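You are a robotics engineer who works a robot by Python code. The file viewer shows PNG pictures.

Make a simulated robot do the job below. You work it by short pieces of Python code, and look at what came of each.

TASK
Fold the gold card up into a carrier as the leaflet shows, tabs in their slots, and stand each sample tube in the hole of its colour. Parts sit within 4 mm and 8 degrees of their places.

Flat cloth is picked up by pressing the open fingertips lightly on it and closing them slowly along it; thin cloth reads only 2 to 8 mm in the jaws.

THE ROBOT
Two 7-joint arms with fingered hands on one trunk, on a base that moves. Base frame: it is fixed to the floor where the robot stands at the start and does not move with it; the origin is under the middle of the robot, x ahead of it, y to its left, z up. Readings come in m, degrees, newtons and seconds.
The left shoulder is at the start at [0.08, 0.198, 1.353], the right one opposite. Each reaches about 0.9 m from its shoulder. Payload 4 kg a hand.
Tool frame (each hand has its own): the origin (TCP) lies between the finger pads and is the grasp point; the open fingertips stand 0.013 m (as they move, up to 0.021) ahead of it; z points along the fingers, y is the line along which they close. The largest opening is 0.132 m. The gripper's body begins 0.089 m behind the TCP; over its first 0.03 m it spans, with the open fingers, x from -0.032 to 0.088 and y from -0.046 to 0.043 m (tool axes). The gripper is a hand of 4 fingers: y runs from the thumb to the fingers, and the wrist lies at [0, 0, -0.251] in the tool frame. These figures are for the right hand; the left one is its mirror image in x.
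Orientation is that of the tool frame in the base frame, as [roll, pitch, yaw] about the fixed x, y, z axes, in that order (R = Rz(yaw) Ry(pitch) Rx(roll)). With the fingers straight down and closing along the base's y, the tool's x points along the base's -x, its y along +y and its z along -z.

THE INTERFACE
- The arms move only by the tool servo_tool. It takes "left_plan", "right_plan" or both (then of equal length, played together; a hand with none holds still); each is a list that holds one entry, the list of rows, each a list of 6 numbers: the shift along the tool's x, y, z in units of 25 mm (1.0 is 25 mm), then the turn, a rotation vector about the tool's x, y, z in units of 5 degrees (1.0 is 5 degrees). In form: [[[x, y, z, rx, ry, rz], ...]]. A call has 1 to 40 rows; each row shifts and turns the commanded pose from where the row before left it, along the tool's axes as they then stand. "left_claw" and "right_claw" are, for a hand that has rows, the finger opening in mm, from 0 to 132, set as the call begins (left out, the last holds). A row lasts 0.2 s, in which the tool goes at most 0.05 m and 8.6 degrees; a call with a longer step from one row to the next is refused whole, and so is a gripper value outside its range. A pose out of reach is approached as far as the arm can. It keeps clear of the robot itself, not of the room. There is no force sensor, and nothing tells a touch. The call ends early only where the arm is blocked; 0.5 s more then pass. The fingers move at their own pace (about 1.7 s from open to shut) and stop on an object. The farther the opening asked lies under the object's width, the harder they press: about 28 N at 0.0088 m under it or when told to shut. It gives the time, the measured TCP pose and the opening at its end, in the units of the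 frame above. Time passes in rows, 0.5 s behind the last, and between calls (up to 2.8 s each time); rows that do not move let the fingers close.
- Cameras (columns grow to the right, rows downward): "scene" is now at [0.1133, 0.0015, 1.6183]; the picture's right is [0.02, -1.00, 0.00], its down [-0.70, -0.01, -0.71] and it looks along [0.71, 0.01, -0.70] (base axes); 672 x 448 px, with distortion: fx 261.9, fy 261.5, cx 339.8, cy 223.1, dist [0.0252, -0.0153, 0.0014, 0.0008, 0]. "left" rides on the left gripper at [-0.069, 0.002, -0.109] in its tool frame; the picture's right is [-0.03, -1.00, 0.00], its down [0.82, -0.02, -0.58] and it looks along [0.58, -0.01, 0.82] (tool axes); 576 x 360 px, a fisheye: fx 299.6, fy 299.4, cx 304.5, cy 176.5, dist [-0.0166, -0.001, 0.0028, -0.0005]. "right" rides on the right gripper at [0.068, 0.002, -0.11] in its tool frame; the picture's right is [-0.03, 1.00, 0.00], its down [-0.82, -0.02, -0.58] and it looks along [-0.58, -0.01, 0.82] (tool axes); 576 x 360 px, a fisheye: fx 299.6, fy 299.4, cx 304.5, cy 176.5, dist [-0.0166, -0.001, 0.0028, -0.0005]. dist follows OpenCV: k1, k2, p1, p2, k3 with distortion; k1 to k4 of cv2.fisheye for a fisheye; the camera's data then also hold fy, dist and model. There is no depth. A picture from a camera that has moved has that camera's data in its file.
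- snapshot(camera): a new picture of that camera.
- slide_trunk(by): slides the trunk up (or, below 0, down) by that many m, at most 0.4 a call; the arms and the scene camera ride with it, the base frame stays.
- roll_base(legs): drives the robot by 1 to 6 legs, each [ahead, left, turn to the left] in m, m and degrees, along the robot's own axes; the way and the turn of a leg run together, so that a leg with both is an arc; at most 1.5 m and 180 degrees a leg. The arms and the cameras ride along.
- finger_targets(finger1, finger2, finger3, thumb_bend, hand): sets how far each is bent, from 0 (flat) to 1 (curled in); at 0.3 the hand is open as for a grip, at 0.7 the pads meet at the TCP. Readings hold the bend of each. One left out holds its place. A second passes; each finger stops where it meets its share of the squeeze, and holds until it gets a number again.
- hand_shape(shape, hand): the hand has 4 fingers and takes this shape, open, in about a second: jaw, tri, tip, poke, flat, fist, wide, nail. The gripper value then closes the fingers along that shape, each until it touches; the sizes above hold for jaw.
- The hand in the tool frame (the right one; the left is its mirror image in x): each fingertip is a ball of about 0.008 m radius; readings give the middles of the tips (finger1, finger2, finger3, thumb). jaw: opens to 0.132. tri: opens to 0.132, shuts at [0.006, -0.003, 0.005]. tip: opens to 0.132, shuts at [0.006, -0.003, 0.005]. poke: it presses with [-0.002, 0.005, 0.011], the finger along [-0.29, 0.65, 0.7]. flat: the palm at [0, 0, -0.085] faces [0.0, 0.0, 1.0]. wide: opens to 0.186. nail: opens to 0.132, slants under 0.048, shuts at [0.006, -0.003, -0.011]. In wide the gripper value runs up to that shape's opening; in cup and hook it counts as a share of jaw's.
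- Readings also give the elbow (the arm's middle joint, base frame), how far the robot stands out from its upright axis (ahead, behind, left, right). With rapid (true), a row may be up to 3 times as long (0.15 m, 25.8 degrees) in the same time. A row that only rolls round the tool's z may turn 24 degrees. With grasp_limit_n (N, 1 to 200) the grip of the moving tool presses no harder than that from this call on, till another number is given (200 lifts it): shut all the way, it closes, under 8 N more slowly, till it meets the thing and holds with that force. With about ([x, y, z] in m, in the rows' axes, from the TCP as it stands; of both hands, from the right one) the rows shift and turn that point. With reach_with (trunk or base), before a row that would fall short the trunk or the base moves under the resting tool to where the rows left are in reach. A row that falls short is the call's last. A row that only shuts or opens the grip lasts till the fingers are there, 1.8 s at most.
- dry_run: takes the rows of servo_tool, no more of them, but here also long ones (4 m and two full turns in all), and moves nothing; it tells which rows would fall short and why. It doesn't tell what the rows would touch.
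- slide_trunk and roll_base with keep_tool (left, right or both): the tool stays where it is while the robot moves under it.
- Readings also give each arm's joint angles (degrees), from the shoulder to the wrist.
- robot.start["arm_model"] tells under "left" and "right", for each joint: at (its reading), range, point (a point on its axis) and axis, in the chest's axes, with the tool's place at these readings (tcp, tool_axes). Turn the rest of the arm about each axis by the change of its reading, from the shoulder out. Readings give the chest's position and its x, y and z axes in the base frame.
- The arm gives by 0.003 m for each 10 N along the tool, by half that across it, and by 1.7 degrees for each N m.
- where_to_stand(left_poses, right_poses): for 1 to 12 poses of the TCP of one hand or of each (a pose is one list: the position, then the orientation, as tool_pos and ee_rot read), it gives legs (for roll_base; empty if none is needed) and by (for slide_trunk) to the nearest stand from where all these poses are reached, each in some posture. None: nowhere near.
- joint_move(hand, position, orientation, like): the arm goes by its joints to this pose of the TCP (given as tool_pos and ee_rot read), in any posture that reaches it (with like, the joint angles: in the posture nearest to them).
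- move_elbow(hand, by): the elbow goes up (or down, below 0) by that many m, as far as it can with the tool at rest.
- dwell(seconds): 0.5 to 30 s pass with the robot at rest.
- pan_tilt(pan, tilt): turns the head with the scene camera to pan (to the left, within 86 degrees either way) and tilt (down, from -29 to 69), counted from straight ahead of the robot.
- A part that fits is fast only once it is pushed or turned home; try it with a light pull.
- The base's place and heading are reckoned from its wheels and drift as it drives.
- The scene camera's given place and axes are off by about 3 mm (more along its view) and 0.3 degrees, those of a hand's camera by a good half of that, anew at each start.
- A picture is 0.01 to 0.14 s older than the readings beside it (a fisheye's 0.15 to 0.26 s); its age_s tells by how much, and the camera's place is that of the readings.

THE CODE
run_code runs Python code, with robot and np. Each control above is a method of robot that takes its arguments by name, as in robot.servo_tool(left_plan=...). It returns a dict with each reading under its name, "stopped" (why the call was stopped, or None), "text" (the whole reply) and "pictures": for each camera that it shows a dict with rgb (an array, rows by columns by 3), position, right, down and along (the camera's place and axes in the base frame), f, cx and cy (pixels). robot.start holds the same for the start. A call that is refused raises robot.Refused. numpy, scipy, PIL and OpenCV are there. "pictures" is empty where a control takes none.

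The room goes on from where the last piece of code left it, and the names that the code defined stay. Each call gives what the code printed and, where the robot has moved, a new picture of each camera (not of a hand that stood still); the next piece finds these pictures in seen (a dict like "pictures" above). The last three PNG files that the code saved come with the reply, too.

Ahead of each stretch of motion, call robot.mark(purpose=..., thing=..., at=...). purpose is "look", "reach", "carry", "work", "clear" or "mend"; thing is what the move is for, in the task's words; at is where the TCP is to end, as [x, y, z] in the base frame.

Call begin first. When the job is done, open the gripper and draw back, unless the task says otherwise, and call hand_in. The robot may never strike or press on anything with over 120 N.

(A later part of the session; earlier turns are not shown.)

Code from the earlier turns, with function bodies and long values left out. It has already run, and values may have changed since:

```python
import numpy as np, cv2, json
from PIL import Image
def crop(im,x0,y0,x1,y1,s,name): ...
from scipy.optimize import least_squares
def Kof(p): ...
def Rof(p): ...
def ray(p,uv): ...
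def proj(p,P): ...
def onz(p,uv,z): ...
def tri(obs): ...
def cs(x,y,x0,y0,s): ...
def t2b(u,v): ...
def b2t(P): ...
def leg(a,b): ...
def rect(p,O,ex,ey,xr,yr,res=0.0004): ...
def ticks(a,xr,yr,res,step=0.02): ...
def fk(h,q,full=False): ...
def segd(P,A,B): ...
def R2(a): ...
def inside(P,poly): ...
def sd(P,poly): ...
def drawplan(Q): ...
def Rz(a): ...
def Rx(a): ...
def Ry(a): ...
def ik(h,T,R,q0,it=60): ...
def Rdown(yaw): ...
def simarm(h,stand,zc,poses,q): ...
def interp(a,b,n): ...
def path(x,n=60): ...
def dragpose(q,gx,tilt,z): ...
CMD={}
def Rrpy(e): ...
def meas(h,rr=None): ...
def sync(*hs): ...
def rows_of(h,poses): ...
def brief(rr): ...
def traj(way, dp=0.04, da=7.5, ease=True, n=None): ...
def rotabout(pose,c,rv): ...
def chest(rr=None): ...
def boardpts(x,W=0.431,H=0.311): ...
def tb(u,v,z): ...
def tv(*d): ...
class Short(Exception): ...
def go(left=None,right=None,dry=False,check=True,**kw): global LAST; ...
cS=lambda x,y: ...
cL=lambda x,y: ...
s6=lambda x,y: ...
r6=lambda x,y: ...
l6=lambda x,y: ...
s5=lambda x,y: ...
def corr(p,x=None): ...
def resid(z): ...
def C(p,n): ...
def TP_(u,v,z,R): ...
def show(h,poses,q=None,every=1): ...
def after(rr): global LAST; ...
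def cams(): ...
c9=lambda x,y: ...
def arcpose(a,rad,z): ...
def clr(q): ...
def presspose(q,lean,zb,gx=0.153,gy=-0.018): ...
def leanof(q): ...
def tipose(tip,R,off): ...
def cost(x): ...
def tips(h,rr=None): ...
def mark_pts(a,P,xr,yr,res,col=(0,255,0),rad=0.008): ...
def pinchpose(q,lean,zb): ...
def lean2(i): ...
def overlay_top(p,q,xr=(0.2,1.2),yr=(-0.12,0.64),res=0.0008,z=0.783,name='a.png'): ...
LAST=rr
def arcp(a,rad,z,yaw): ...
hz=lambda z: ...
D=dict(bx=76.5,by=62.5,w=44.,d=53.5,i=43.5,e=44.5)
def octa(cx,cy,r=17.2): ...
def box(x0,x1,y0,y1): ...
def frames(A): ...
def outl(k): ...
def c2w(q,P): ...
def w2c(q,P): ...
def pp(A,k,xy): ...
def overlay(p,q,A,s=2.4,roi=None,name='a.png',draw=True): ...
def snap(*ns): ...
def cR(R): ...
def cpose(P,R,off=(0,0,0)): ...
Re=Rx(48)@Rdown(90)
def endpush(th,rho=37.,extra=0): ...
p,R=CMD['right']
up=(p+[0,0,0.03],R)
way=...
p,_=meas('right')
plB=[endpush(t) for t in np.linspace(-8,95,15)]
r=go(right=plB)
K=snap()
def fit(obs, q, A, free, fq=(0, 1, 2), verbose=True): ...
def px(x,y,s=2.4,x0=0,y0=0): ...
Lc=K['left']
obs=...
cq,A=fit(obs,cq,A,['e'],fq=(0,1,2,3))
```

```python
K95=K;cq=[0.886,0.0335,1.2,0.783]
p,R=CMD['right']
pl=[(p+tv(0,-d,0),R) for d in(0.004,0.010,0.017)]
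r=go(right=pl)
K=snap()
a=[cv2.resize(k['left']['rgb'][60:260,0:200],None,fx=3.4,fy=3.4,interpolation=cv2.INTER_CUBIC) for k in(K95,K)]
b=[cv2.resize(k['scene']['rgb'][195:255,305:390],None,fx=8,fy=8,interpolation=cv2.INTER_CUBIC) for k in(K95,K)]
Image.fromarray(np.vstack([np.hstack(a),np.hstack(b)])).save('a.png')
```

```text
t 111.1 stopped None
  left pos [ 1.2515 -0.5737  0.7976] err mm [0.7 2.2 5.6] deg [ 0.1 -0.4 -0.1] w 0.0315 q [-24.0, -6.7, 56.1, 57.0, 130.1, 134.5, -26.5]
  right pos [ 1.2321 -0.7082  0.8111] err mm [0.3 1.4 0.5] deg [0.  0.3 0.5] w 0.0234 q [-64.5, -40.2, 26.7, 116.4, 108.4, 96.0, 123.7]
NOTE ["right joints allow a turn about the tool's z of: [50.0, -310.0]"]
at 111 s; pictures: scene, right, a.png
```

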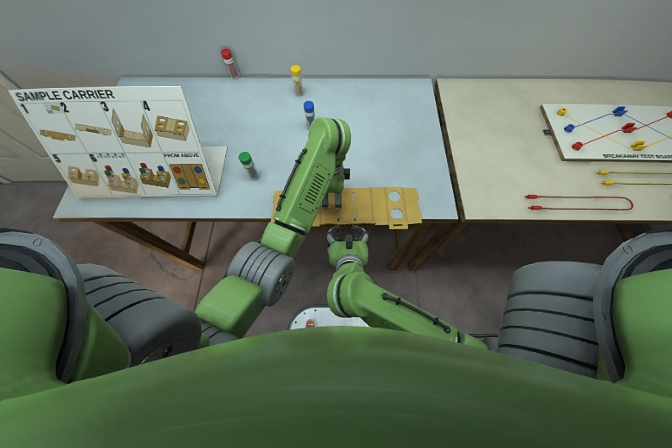

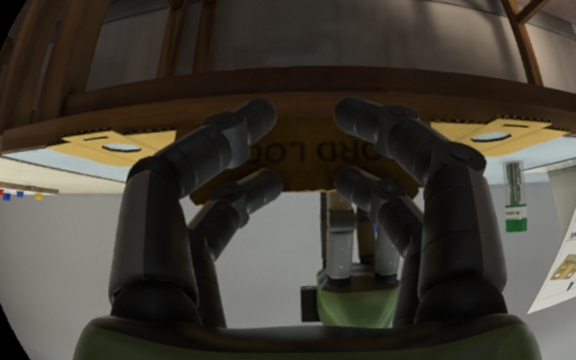

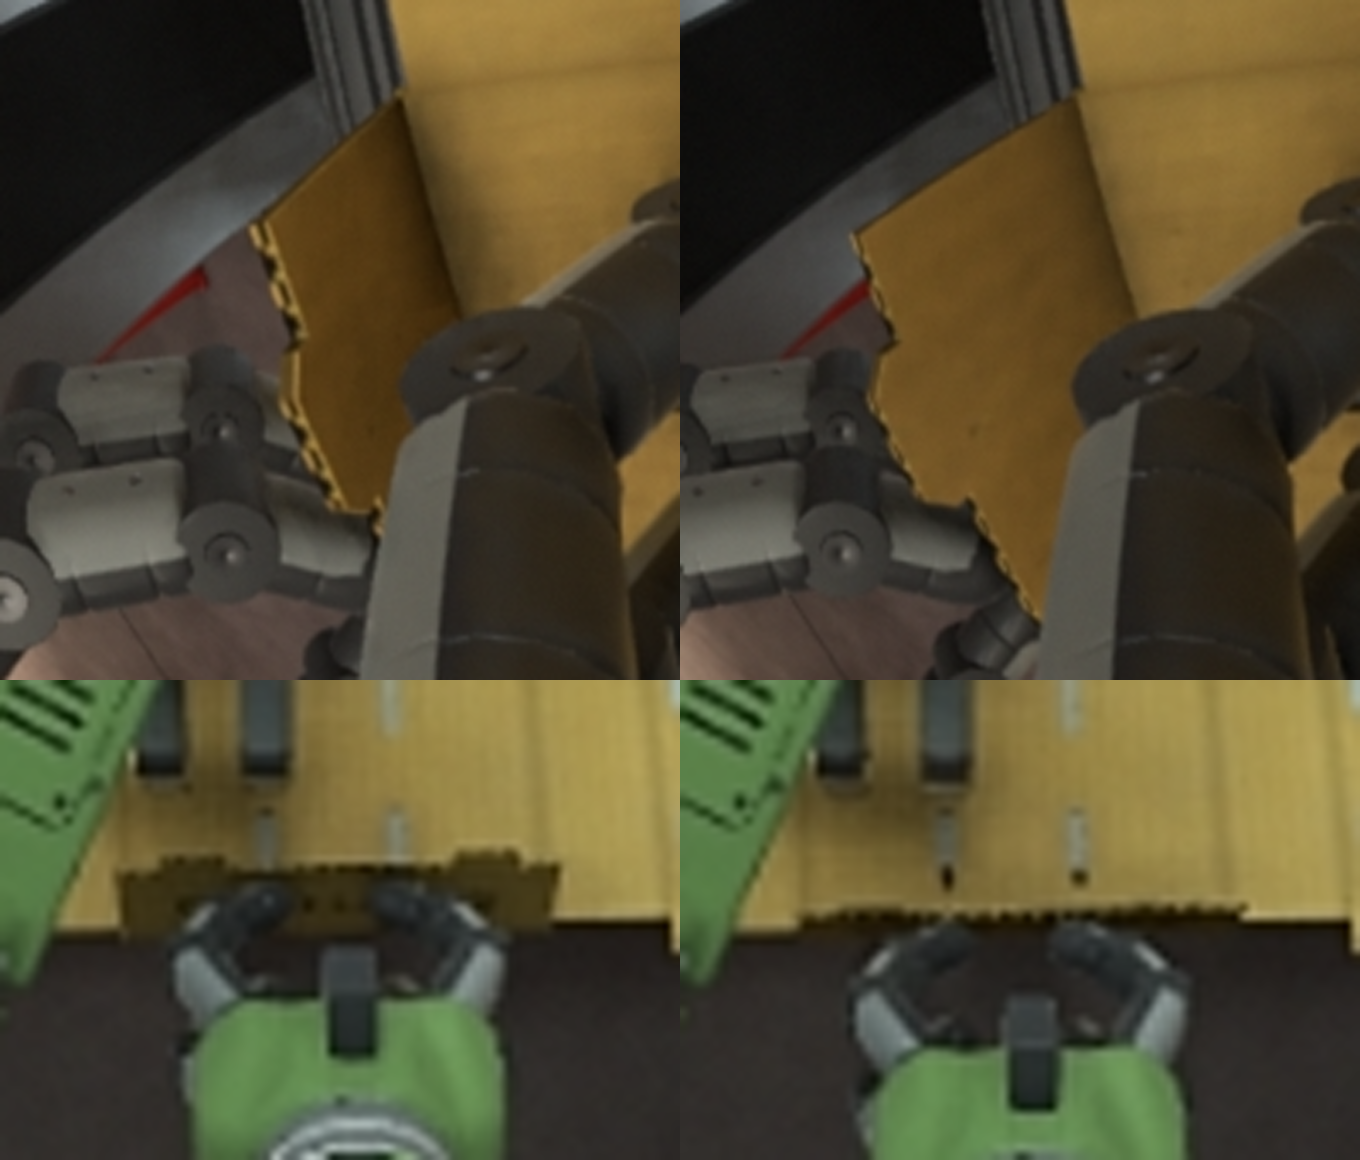

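```python
K70=K
p,R=CMD['right']
pl=[(p+tv(0,-d,-d*0.2),R) for d in(0.005,0.013,0.022)]
r=go(right=pl)
K=snap()
def pair(K1,K2,name='a.png'):
    a=[cv2.resize(k['left']['rgb'][60:260,0:200],None,fx=3.4,fy=3.4,interpolation=cv2.INTER_CUBIC) for k in(K1,K2)]
    b=[cv2.resize(k['scene']['rgb'][195:255,305:390],None,fx=8,fy=8,interpolation=cv2.INTER_CUBIC) for k in(K1,K2)]
    Image.fromarray(np.vstack([np.hstack(a),np.hstack(b)])).save(name)
pair(K70,K)
for e in (40,50,60,70,80,90,100,110,120,130): print(e,((proj(K['left'],c2w([0.8847,0.0368,1.57,0.7857],pp({'e':e},'e',(43,-76.5))))[0]-[0,60]+.5)*3.4-.5).round(0))
```

```text
t 112.2 stopped None
  left pos [ 1.2526 -0.5742  0.798 ] err mm [1.8 1.7 6. ] deg [ 0.  -0.4 -0.2] w 0.0302 q [-23.9, -6.7, 56.2, 56.8, 130.1, 134.7, -26.8]
  right pos [ 1.2216 -0.7268  0.8055] err mm [-0.3  2.5 -0.7] deg [0.1 0.2 0.4] w 0.0229 q [-71.1, -41.7, 26.1, 116.8, 104.2, 100.4, 127.7]
NOTE ["right joints allow a turn about the tool's z of: [40.0, -310.0]"]
40 [133. 207.]
50 [131. 222.]
60 [138. 233.]
70 [154. 241.]
80 [180. 244.]
90 [217. 241.]
100 [265. 232.]
110 [322. 217.]
120 [386. 197.]
130 [451. 174.]
at 112 s; pictures: scene, right, a.png
```

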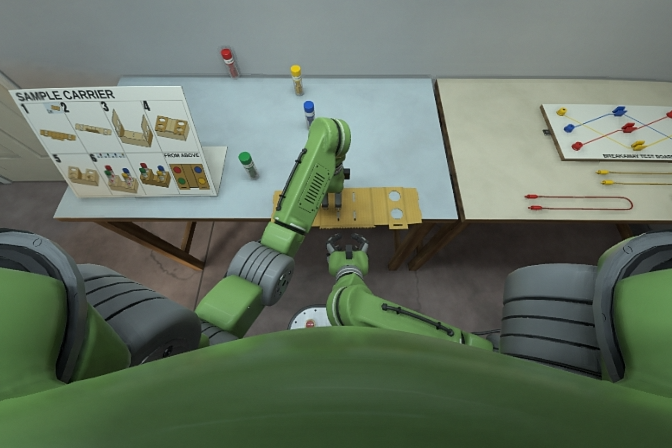

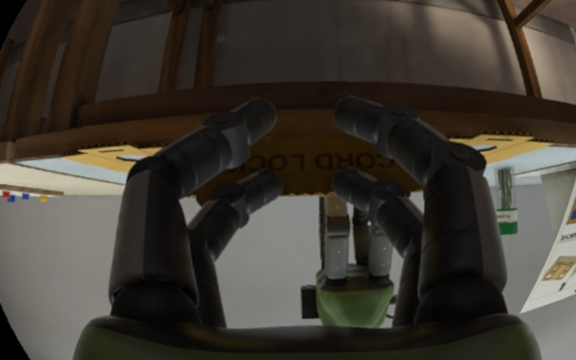

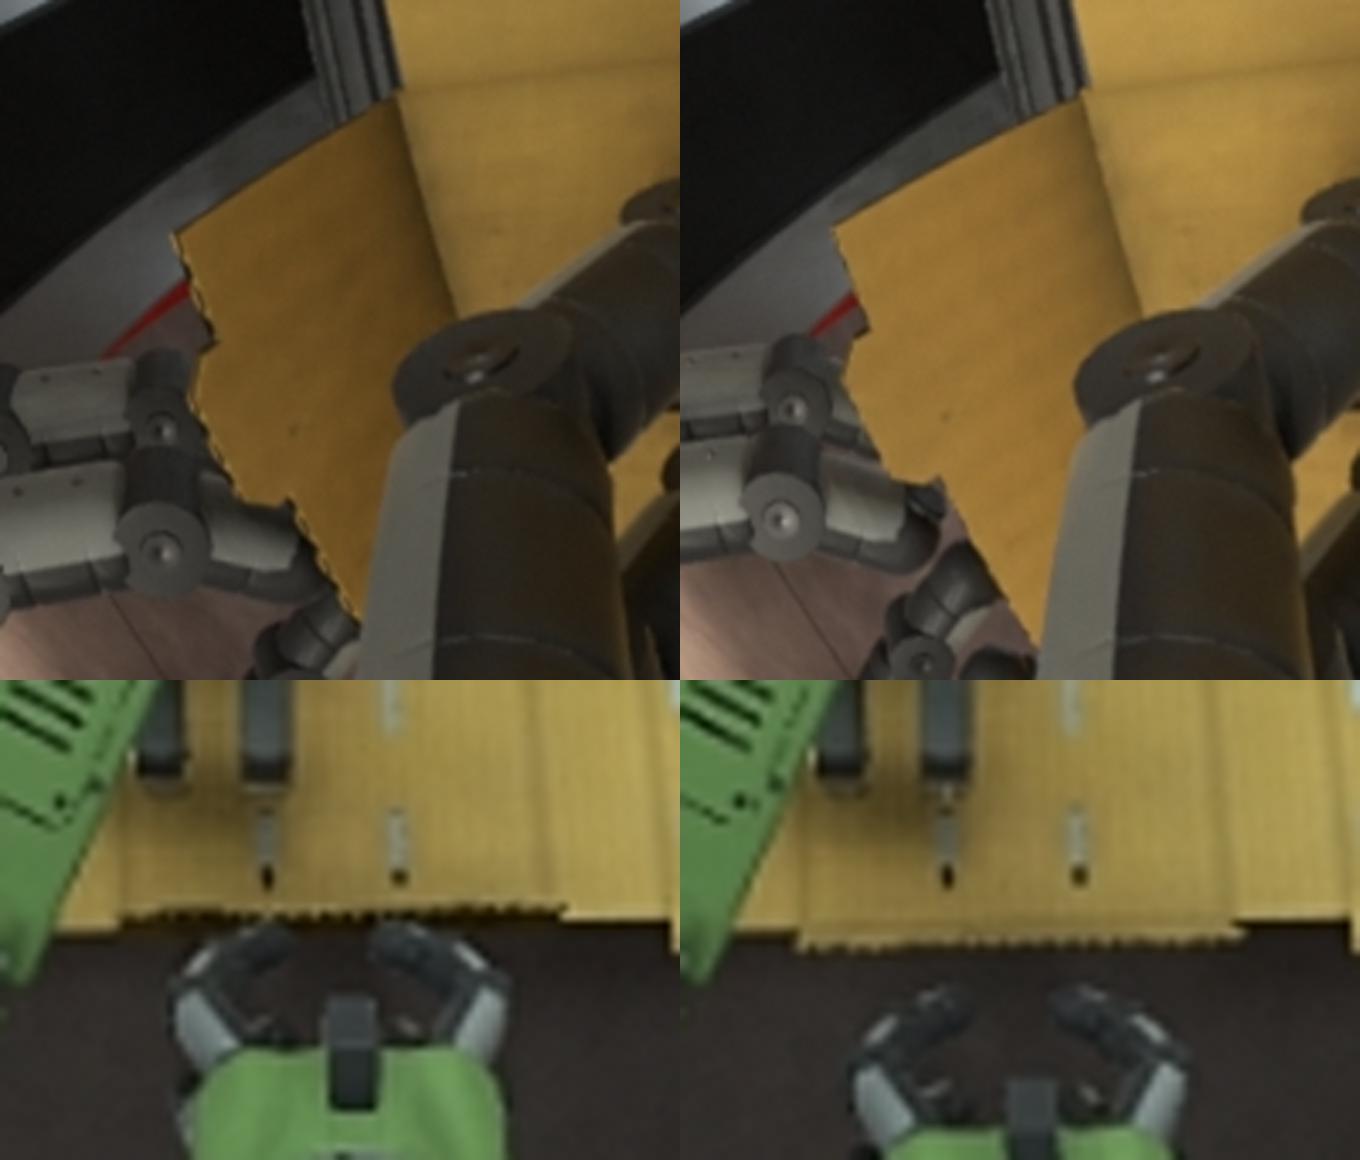

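```python
K54=K
p,R=meas('left');Lc=K95['left']
pl_,Rl_=meas('left')
for nm,uv in (('distal',px(490,287)),('middle',px(345,397)),('distal far',px(950,303)),('tip',px(615,285))):
    d=Rl_.T@ray(Lc,uv)[0];o=Rl_.T@(Lc['position']-pl_);xx=-0.018 if nm=='tip' else -0.028
    print(nm,(o+d*(xx-o[0])/d[0])*1000)
cq=[0.886,0.0335,1.2,0.783]
def holdpose(X,Y,z,yaw=180): return cpose([X,Y,z],Rdown(yaw))
p,R=CMD['left']
tgt=holdpose(-42,38,8.5)
tgt=(tgt[0],R)
print(b2t(p),b2t(tgt[0]))
robot.mark(purpose="reach",thing="gold card's floor",at=tgt[0].tolist())
r=go(left=[(p+[0,0,0.005],R),(p+[0,0,0.010],R)])
r=go(left=[(np.r_[(p[:2]+tgt[0][:2])/2,0.803],R),(np.r_[tgt[0][:2],0.802],R),(np.r_[tgt[0][:2],0.797],R),(np.r_[tgt[0][:2],0.7915],R)],left_claw=10)
print(w2c(cq,tips('left')))
```

```text
distal [-28.      34.2432 -15.4092]
middle [-28.      44.4259 -44.4865]
distal far [-28.     -32.1171 -17.6932]
tip [-18.      19.0861   6.6011]
[0.844 0.057 0.792] [0.8432 0.0706 0.7915]
t 113.1 stopped None
  left pos [ 1.2496 -0.5755  0.8015] err mm [-1.2  0.4 -0.5] deg [-0.1 -0.2 -0.1] w 0.0306 q [-24.0, -7.3, 57.2, 56.8, 129.2, 135.8, -27.4]
  right pos [ 1.2228 -0.7278  0.8055] err mm [ 0.9  1.5 -0.7] deg [0.1 0.2 0.5] w 0.0229 q [-71.0, -41.7, 26.2, 116.8, 104.3, 100.5, 127.5]
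NOTE ["left joints allow a turn about the tool's z of: [160.0, -220.0]"]
t 114.4 stopped None
  left pos [ 1.2569 -0.5617  0.7955] err mm [0.7 1.7 4. ] deg [ 0.3 -0.3 -0.1] w 0.0101 q [-23.3, -3.4, 54.0, 55.0, 130.9, 133.0, -26.2]
  right pos [ 1.2203 -0.7289  0.8047] err mm [-1.6  0.4 -1.5] deg [0.2 0.1 0.3] w 0.0229 q [-71.0, -41.7, 26.1, 116.8, 104.3, 100.4, 127.6]
NOTE ["left joints allow a turn about the tool's z of: [160.0, -210.0]"]
[[-60.3824  32.2583   8.1127]
 [-23.3581  28.5871   7.8579]
 [-23.851   50.1979   8.9069]
 [-60.538   51.1639   8.6436]]
at 114 s; pictures: scene, left
```

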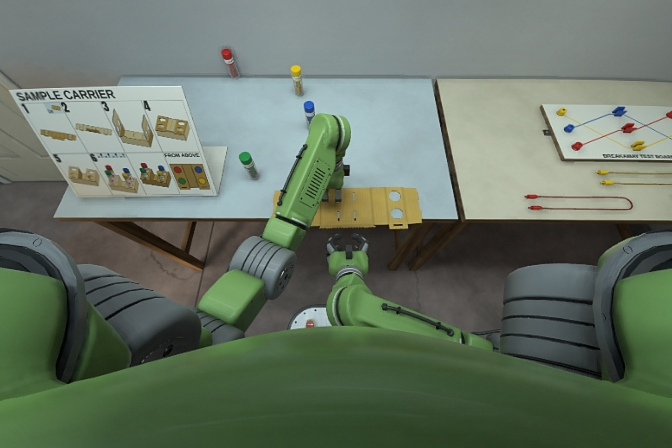

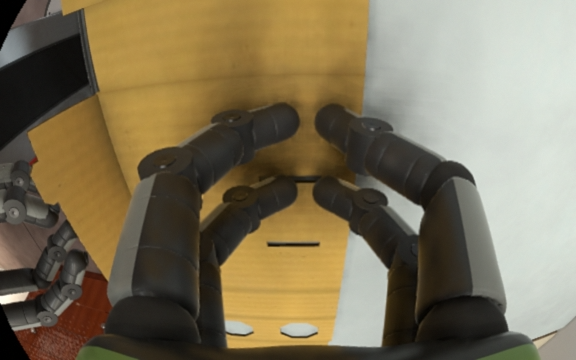

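```python
Kh=snap('left')
def endpush(th,rho=37.,X=15,extra=0):
    pit=np.interp(th,[80,140],[48,22]);a=np.radians(th);n=9+extra
    return cpose([X,-62.5-rho*np.cos(a)-n*np.sin(a),rho*np.sin(a)-n*np.cos(a)],Rx(pit)@Rdown(90),(-0.018,0,0.005))
pl=traj([CMD['right'],endpush(50,X=8)],dp=0.012,ease=False)+[endpush(t,X=x) for t,x in zip(np.linspace(60,110,7),np.linspace(10,15,7))]
robot.mark(purpose="work",thing="end flap",at=endpush(135)[0].tolist())
r=go(right=pl);print(w2c(cq,tips('right')),r['right_fingertips'])
K=snap()
def pair(K1,K2,name='a.png',roi=(0,50,400,300),s=1.7):
    a=[cv2.resize(k['left']['rgb'][roi[1]:roi[3],roi[0]:roi[2]],None,fx=s,fy=s,interpolation=cv2.INTER_CUBIC) for k in(K1,K2)]
    Image.fromarray(np.vstack(a)).save(name)
pair(Kh,K,s=2.6)
```

```text
t 116.8 stopped None
  left pos [ 1.2583 -0.5632  0.7979] err mm [2.1 0.2 6.4] deg [ 0.5 -0.6 -0. ] w 0.0114 q [-23.2, -3.5, 54.1, 55.3, 131.0, 133.0, -26.1]
  right pos [ 1.2565 -0.6893  0.8157] err mm [-2.   1.4  1.1] deg [-0.   0.2  0.6] w 0.0229 q [-45.7, -37.4, 33.5, 115.2, 124.4, 102.7, 98.8]
NOTE ["right joints allow a turn about the tool's z of: [70.0, -280.0]"]
[[ -7.9579 -87.4927  18.5561]
 [ -6.7909 -57.9468  38.7888]
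 [ 32.1037 -57.3595  38.2102]
 [ 32.5385 -87.3418  17.0478]] [[0.0178, 0.0206, 0.0049], [-0.018, 0.0192, 0.0052], [-0.0179, -0.0197, 0.0057], [0.0188, -0.0199, 0.0059]]
at 117 s; pictures: scene, right, a.png
```

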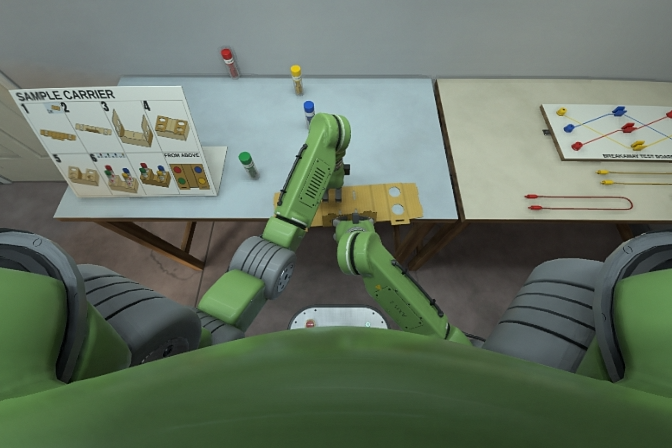

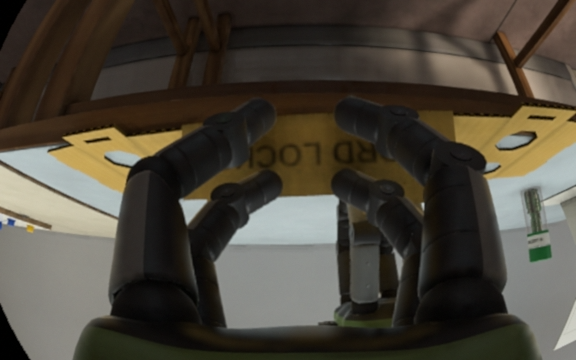

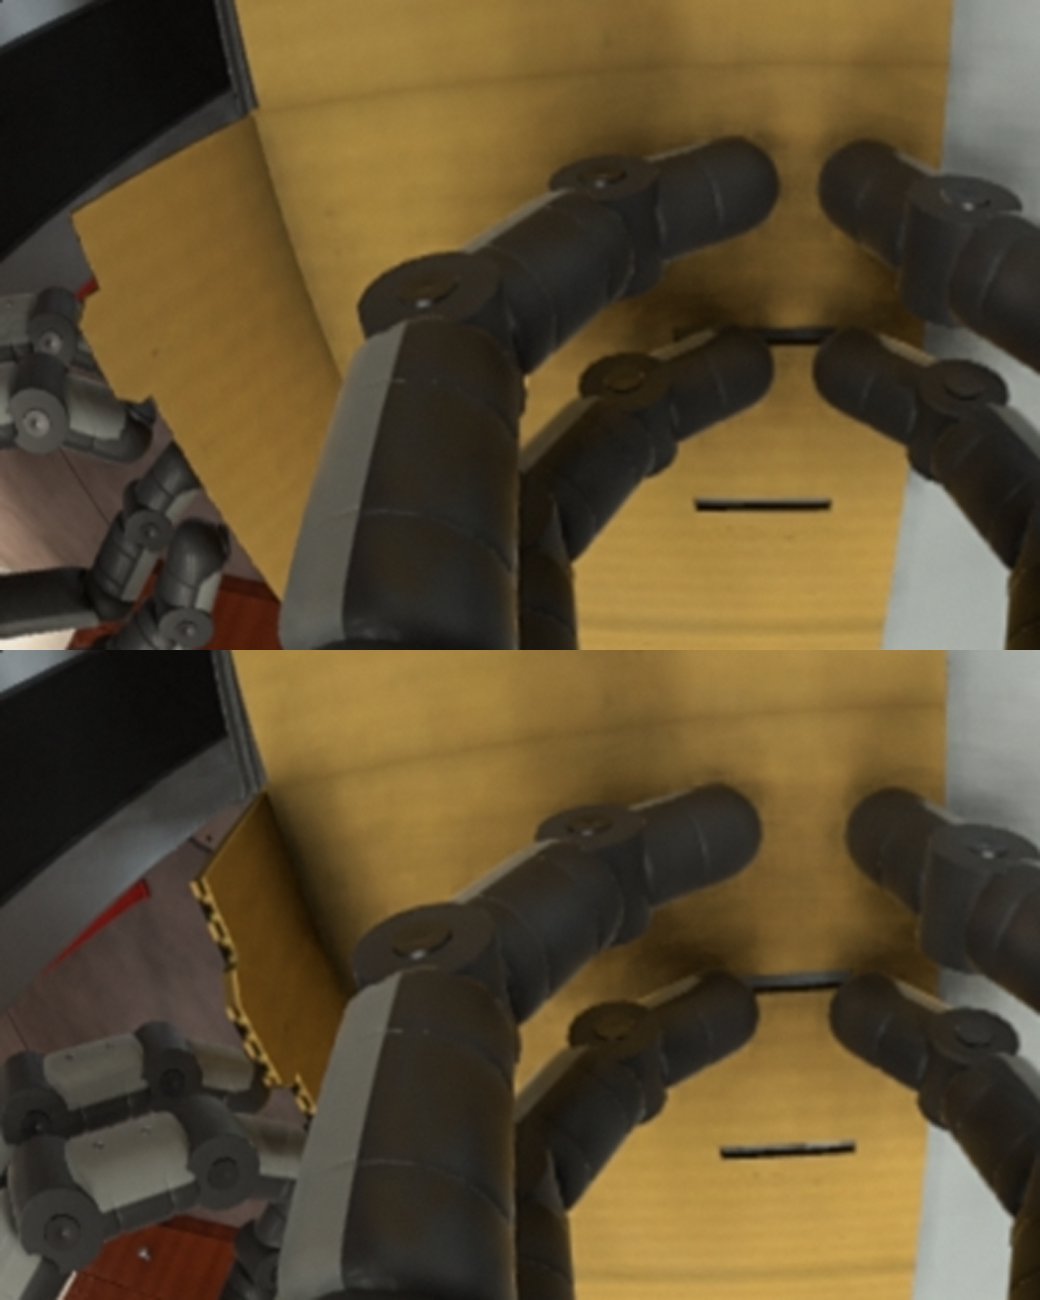

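```python
overlay(K['left'],cq,A,draw=False);overlay(K['right'],cq,A,name='b.png',draw=False);overlay(K['scene'],cq,A,s=7,roi=(260,170,440,260),name='c.png',draw=False);
print(w2c(cq,tips('left')),LAST['left_fingertips'])
```

```text
[[-59.1782  25.0279   9.2254]
 [-22.795   23.7412   8.81  ]
 [-21.5454  53.6176   9.2784]
 [-56.6957  56.2837   9.2173]] [[-0.0187, 0.0145, 0.0054], [0.0177, 0.015, 0.006], [0.0183, -0.0149, 0.0059], [-0.0169, -0.0168, 0.0058]]
at 117 s; pictures: a.png, b.png, c.png
```

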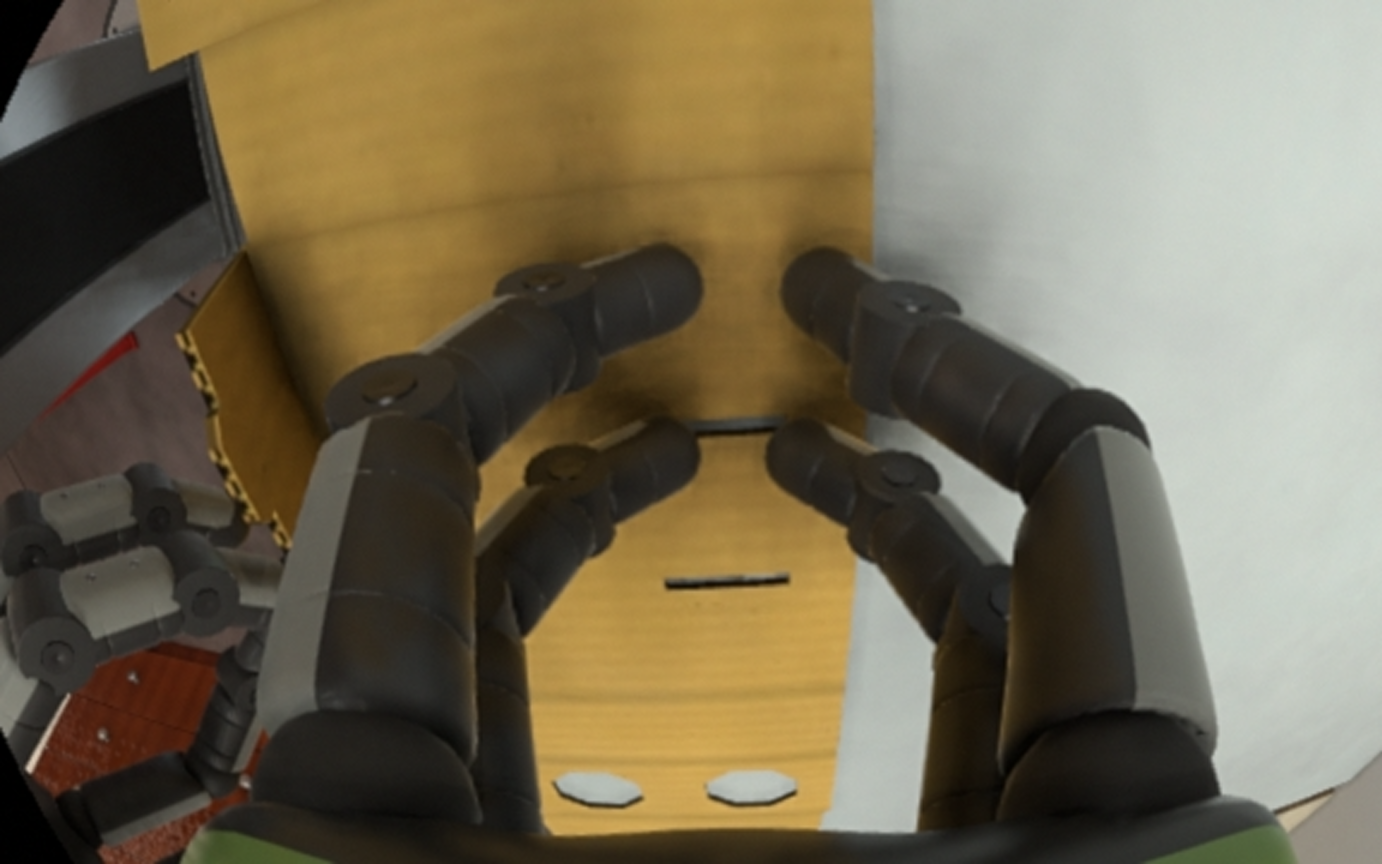

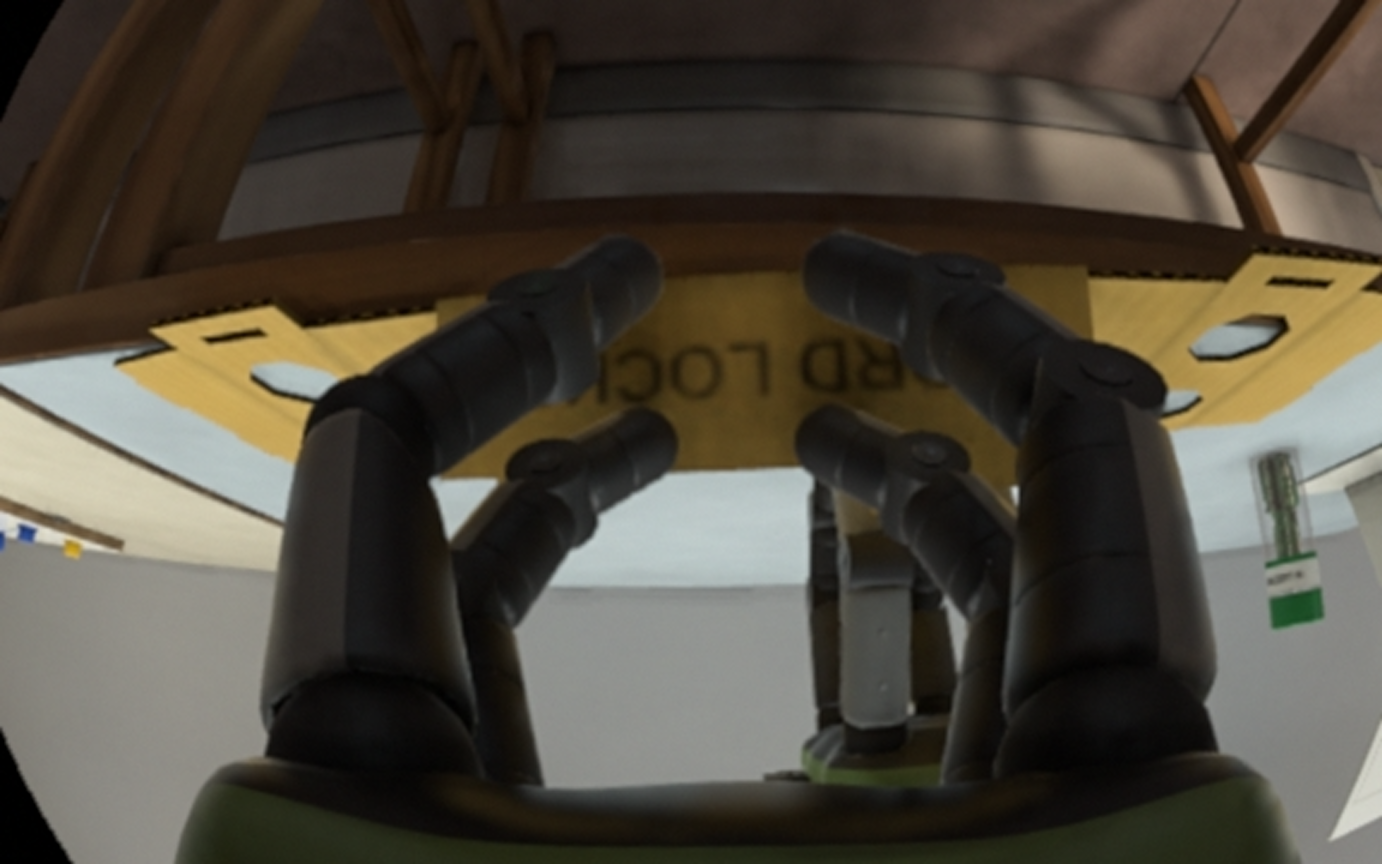

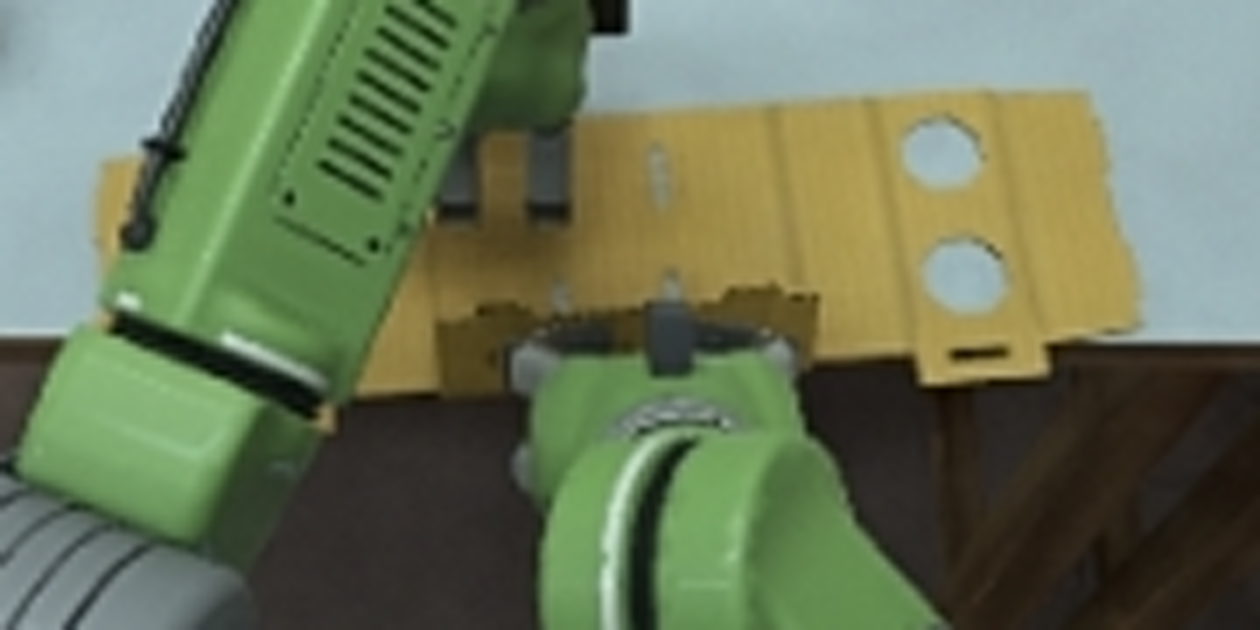

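```python
D.update(bx=77.,by=63.5,w=44.3,d=53.7,i=43.5,e=44.5)
Sx,Lc,Rc_=K['scene'],K['left'],K['right'];ps=lambda x,y:cs(x,y,260,170,7)
obs=[(Sx,'r2',(26.8,29.5),ps(943,152)),(Sx,'r2',(26.8,-29.5),ps(965,274)),(Sx,'r2',(26.8,-65),ps(981,353)),(Sx,'base',(24,31),ps(660,178)),(Sx,'l3',(43.5,58),ps(104,162)),(Sx,'r3',(43.5,58),ps(1087,92)),
(Sx,'e',(0,-77),ps(441,394)),(Sx,'e',(44.5,-77),ps(437,325)),(Sx,'e',(44.5,77),ps(818,297))]
q1_,A=fit(obs,cq,A,['e'])
obs=[(Lc,'base',(24,15.5),px(665,584)),(Lc,'base',(24,46.5),px(789,578)),(Lc,'r2',(26.8,-29.5),px(598,789)),(Lc,'r2',(26.8,29.5),px(751,787)),(Lc,'base',(-77,63.5),px(872,171)),(Lc,'base',(-77,-63.5),px(246,250)),(Lc,'l2',(0,-78),px(151,70)),(Lc,'e',(44.5,-77),px(182,337))]
q2_,_=fit(obs,cq,A,['e'],fq=(0,1,2,3))
obs=[(Rc_,'r2',(0,-78),px(272,307)),(Rc_,'r2',(53.7,-78),px(151,331)),(Rc_,'l2',(0,-78),px(1254,253)),(Rc_,'r2',(26.8,-65),px(235,337)),(Rc_,'l2',(26.8,-65),px(1300,283)),(Rc_,'l2',(26.8,-29.5),px(1238,336)),(Rc_,'e',(0,-77),px(1087,268)),(Rc_,'e',(0,77),px(437,302))]
q3_,_=fit(obs,cq,A,[],fq=(0,1,2,3))
```

```text
[0.8911 0.0383 5.3507 0.783 ] {'e': 102.6} res [[-0.2, 0.7], [0.1, 0.4], [-0.1, -0.1], [-0.0, -0.4], [-0.3, 0.1], [0.0, -0.2], [0.2, -0.4], [-0.3, 0.1], [0.6, -0.2]]
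[0.8891 0.0424 5.1171 0.7839] {'e': 110.1} res [[1.0, -1.0], [0.2, -1.3], [-1.0, -0.5], [-2.2, -0.5], [1.4, 0.0], [-0.5, -0.4], [-2.5, 0.8], [0.3, 1.7]]
[0.8875 0.0381 5.6271 0.7832] {'e': 102.6} res [[0.4, -0.9], [-0.5, -0.8], [-0.3, -1.0], [-0.7, 0.2], [0.3, -0.9], [1.1, 0.6], [-2.4, 3.6], [1.6, 4.0]]
at 117 s; pictures: none, as the robot has not moved
```

```python
cq=[0.889,0.039,5.3,0.783];A={'e':105}
def endpush(th,rho=37.,X=-5,extra=0,yaw=-1.5):
    pit=np.interp(th,[85,140],[46,30]);a=np.radians(th);n=9+extra
    return cpose([X,-63.5-rho*np.cos(a)-n*np.sin(a),rho*np.sin(a)-n*np.cos(a)],Rz(yaw)@Rx(pit)@Rdown(90),(-0.018,0,0.005))
p,R=CMD['left']
back=[endpush(t,X=x,extra=e) for t,x,e in((95,12,1),(80,8,2),(68,2,3),(62,-5,4),(62,-5,4),(62,-5,3))]
fwd=[endpush(t) for t in np.linspace(70,135,9)]
print([w2c(cq,q_[0]+q_[1]@[0.018,0,0.005]).round(0).tolist() for q_ in fwd[-3:]])
_=show('right',back+fwd,every=4)
rr=go(right=back+fwd,dry=True)
```

```text
[[-6.0, -83.0, 16.0], [-6.0, -78.0, 15.0], [-6.0, -74.0, 14.0]]
[ 0.909 -0.046  0.812] [-50. -41.  27. 119. 123.  90. 110.] 0.0 [ 1.15 -0.41  0.95] [ 0.92 -0.22  1.  ]
[ 0.894 -0.069  0.8  ] [-61. -41.  25. 118. 115.  90. 121.] 0.0002 [ 1.17 -0.4   0.95] [ 0.91 -0.25  0.97]
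[ 0.892 -0.052  0.81 ] [-56. -40.  26. 118. 118.  90. 116.] 0.0002 [ 1.16 -0.4   0.95] [ 0.9  -0.23  0.99]
[ 0.89  -0.032  0.813] [-46. -35.  33. 114. 125. 100.  98.] 0.0 [ 1.11 -0.39  0.94] [ 0.9  -0.18  1.02]
[ 0.889 -0.023  0.81 ] [-42. -32.  35. 110. 128. 106.  91.] 0.0 [ 1.1  -0.37  0.94] [ 0.9  -0.15  1.02]
every row is in reach
right fingertips at the last pose, as now bent (base frame): [[1.231, -0.671, 0.797], [1.243, -0.643, 0.815], [1.28, -0.657, 0.814], [1.268, -0.686, 0.795]]
at 117 s; pictures: scene
```

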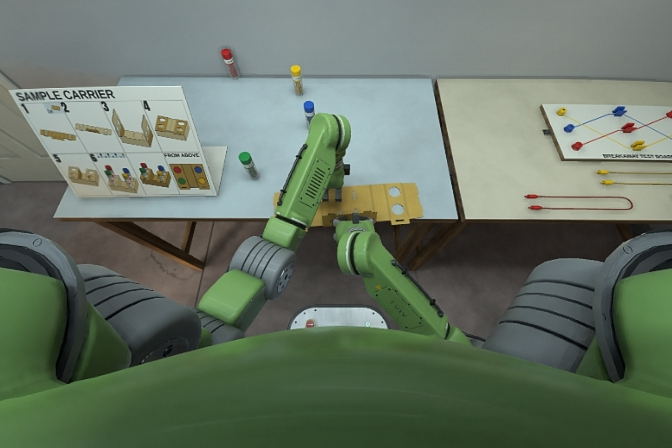

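```python
p,R=CMD['left']
r=go(right=back,left=[(p-[0,0,0.002],R),(p-[0,0,0.0035],R)],right_claw=100)
Kb=snap()
r=go(right=fwd);print(w2c(cq,tips('right')),r['right_fingertips'])
K=snap()
def trio(K,name='a.png',sroi=(260,170,440,260),draw=False):
    a=overlay(K['left'],cq,A,s=1.25,name=None,draw=draw);b=overlay(K['right'],cq,A,s=1.25,name=None,draw=draw)
    c=overlay(K['scene'],cq,A,s=1440/(sroi[2]-sroi[0]),roi=sroi,name=None,draw=draw)
    Image.fromarray(np.vstack([np.hstack([a,b]),c[:,:1440]])).save(name)
trio(Kb);trio(K,'b.png')
```

```text
t 119.2 stopped None
  left pos [ 1.257  -0.564   0.7958] err mm [ 0.8 -0.6  7.8] deg [ 0.2 -0.2  0.1] w 0.0108 q [-23.3, -3.3, 54.0, 54.8, 130.8, 133.3, -26.3]
  right pos [ 1.2365 -0.7108  0.798 ] err mm [-2.  -0.5 -2.6] deg [0.2 0.  0.2] w 0.1 q [-60.4, -41.1, 24.6, 117.9, 115.1, 89.7, 121.4]
NOTE ["left joints allow a turn about the tool's z of: [160.0, -210.0]", "right joints allow a turn about the tool's z of: [50.0, -300.0]"]
t 121.5 stopped None
  left pos [ 1.2584 -0.5621  0.7977] err mm [2.2 1.3 9.7] deg [ 0.5 -0.1 -0.2] w 0.0098 q [-23.4, -3.2, 54.0, 54.9, 130.8, 133.2, -26.2]
  right pos [ 1.254  -0.6662  0.8133] err mm [-1.2  1.4  2.9] deg [0.4 0.6 0.7] w 0.0998 q [-41.4, -32.3, 34.9, 110.8, 128.5, 105.6, 90.9]
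NOTE ["right joints allow a turn about the tool's z of: [80.0, -280.0]"]
[[-65.968  -72.7444  17.6136]
 [-64.4062 -41.1395  34.7107]
 [ 51.8819 -43.6512  35.0506]
 [ 50.0888 -75.3447  15.4338]] [[0.0179, 0.0585, 0.0047], [-0.018, 0.0576, 0.0067], [-0.0182, -0.0587, 0.0048], [0.0191, -0.0576, 0.0049]]
at 121 s; pictures: scene, right, a.png, b.png
```

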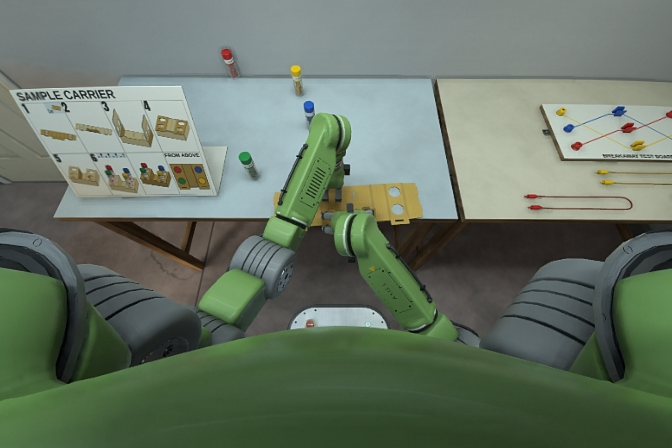

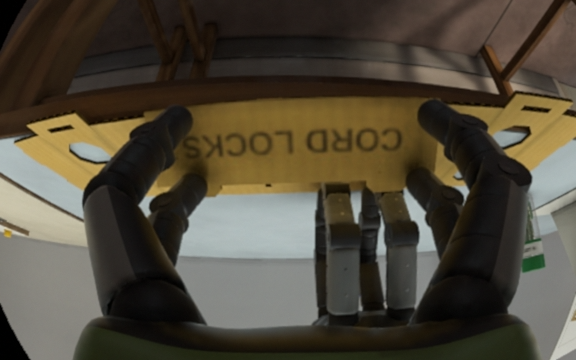

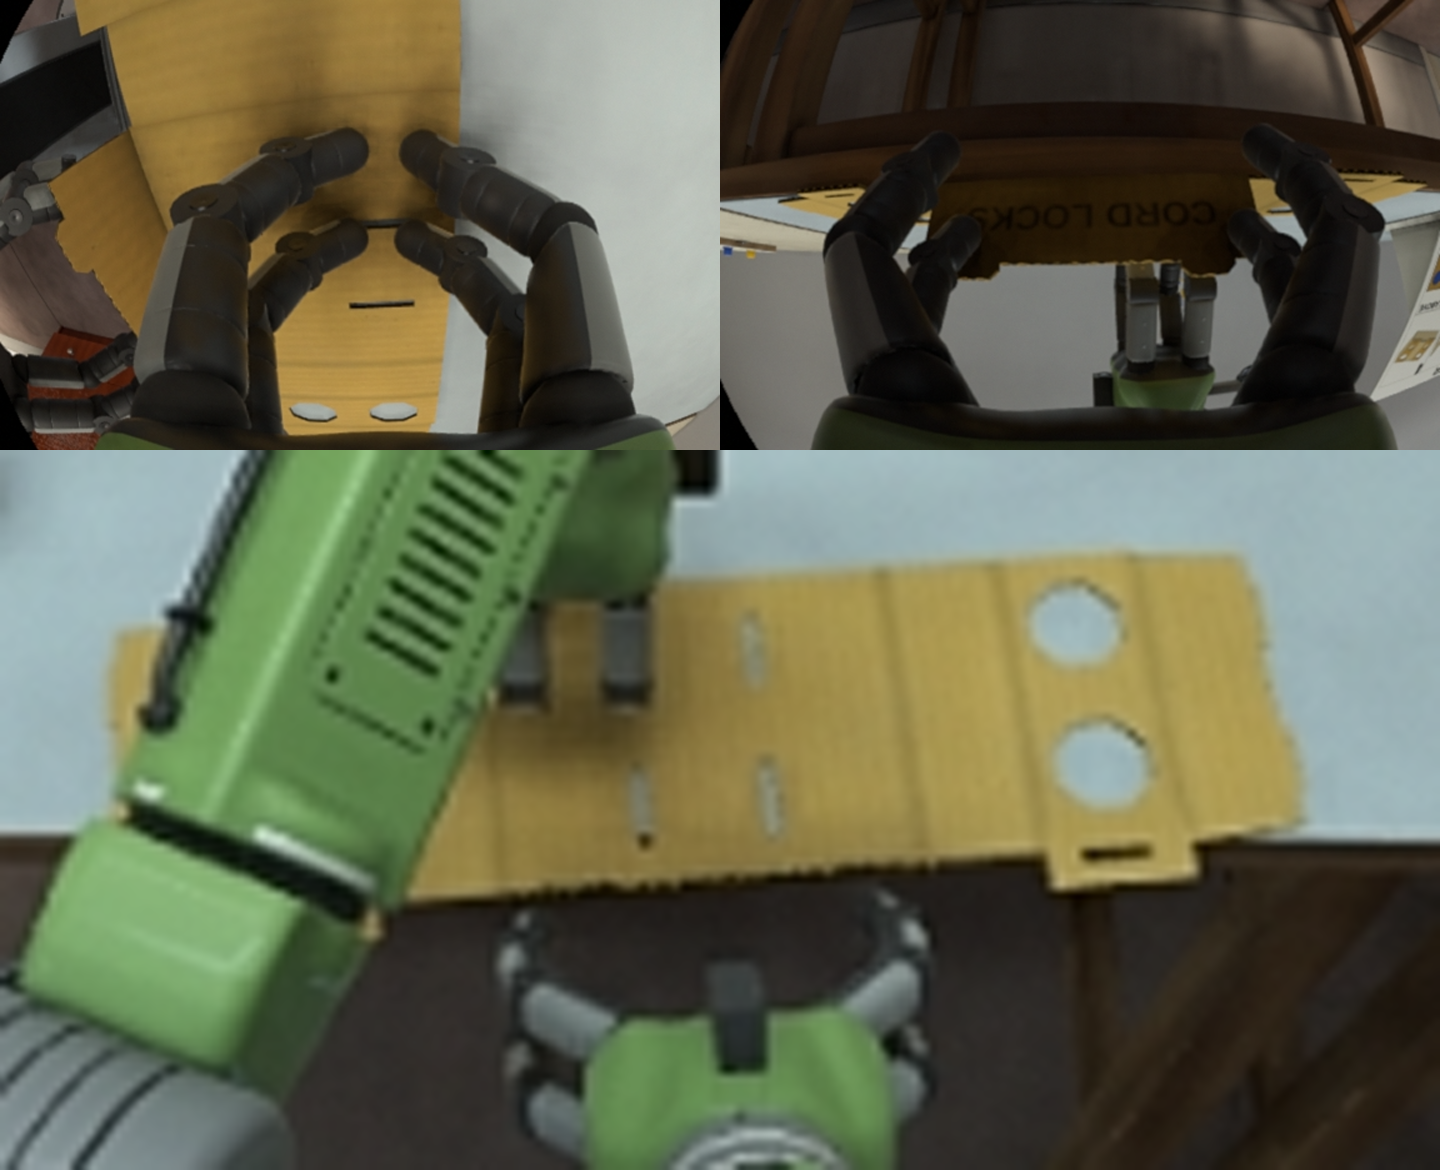

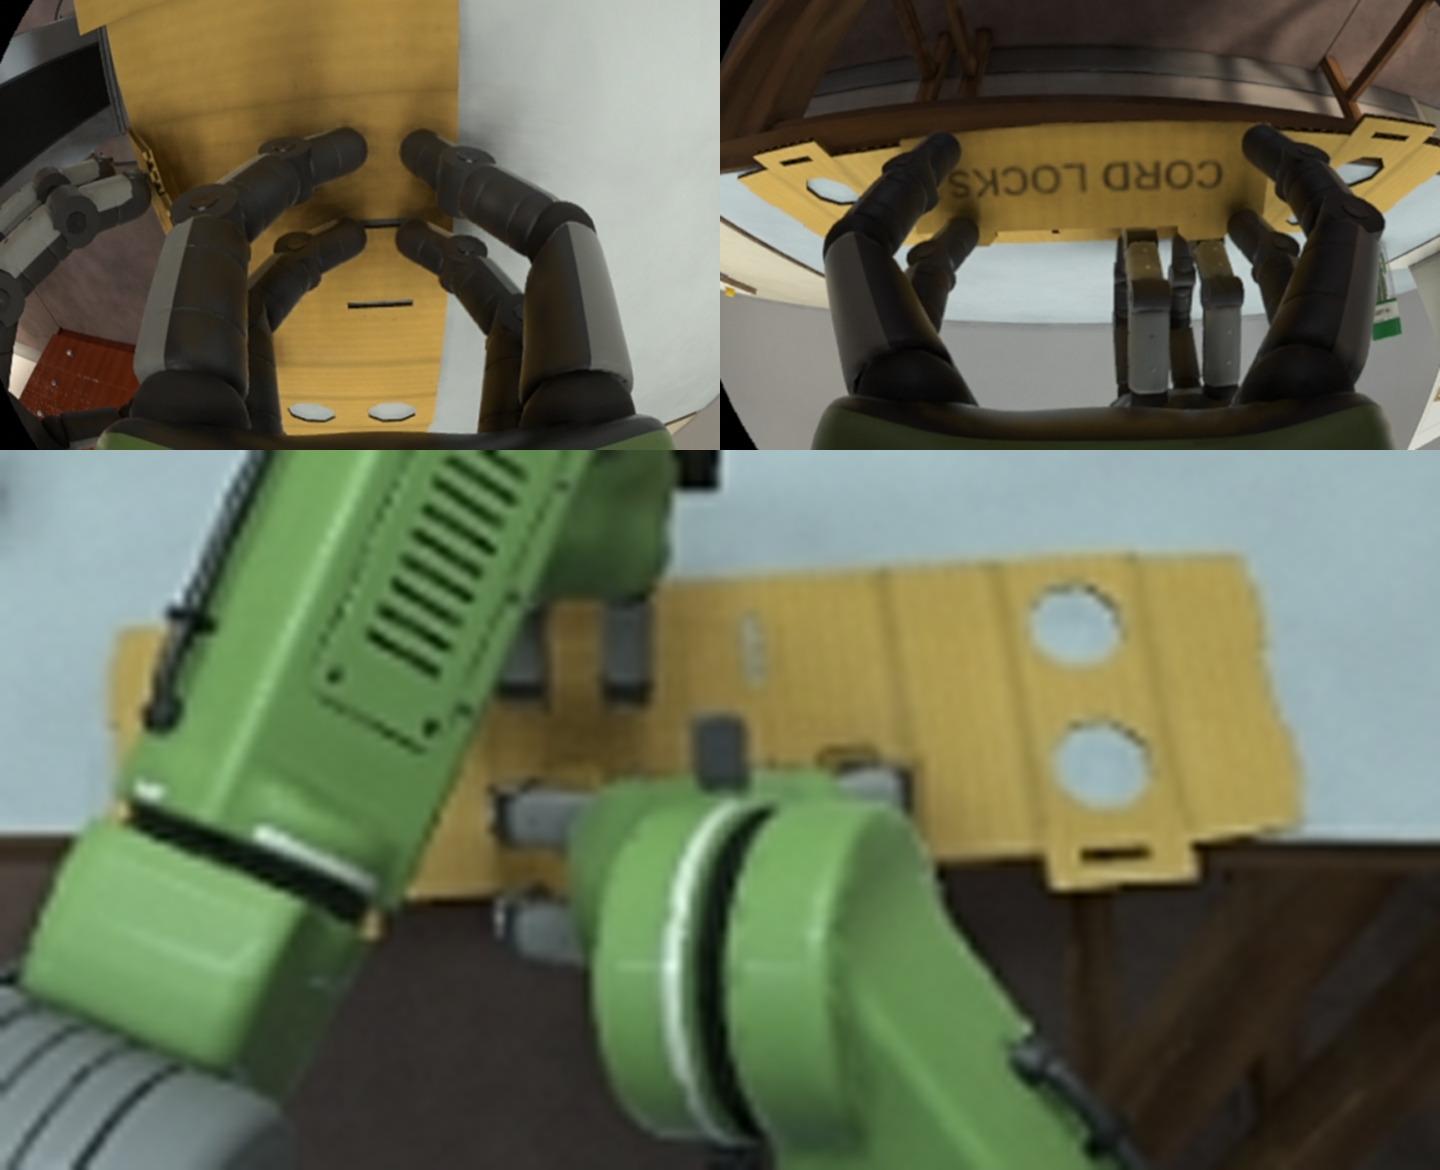

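```python
K131=K
pl=[endpush(t,extra=e) for t,e in((127,0),(115,1),(103,2),(92,4),(84,8),(80,12))]
robot.mark(purpose="clear",thing="end flap",at=pl[-1][0].tolist())
r=go(right=pl)
K=snap();trio(K)
overlay(K['left'],cq,A,s=4,roi=(0,40,300,330),name='b.png',draw=False);
```

```text
t 123.1 stopped None
  left pos [ 1.2584 -0.5621  0.7977] err mm [2.2 1.3 9.7] deg [ 0.3 -0.4 -0. ] w 0.0104 q [-23.2, -3.2, 54.0, 54.8, 130.9, 133.3, -26.4]
  right pos [ 1.2379 -0.7077  0.8059] err mm [-0.9  1.8 -0.4] deg [-0.   0.2 -0. ] w 0.0999 q [-59.6, -41.0, 25.1, 118.6, 115.4, 90.8, 119.5]
NOTE ["right joints allow a turn about the tool's z of: [50.0, -300.0]"]
at 123 s; pictures: scene, right, a.png, b.png
```

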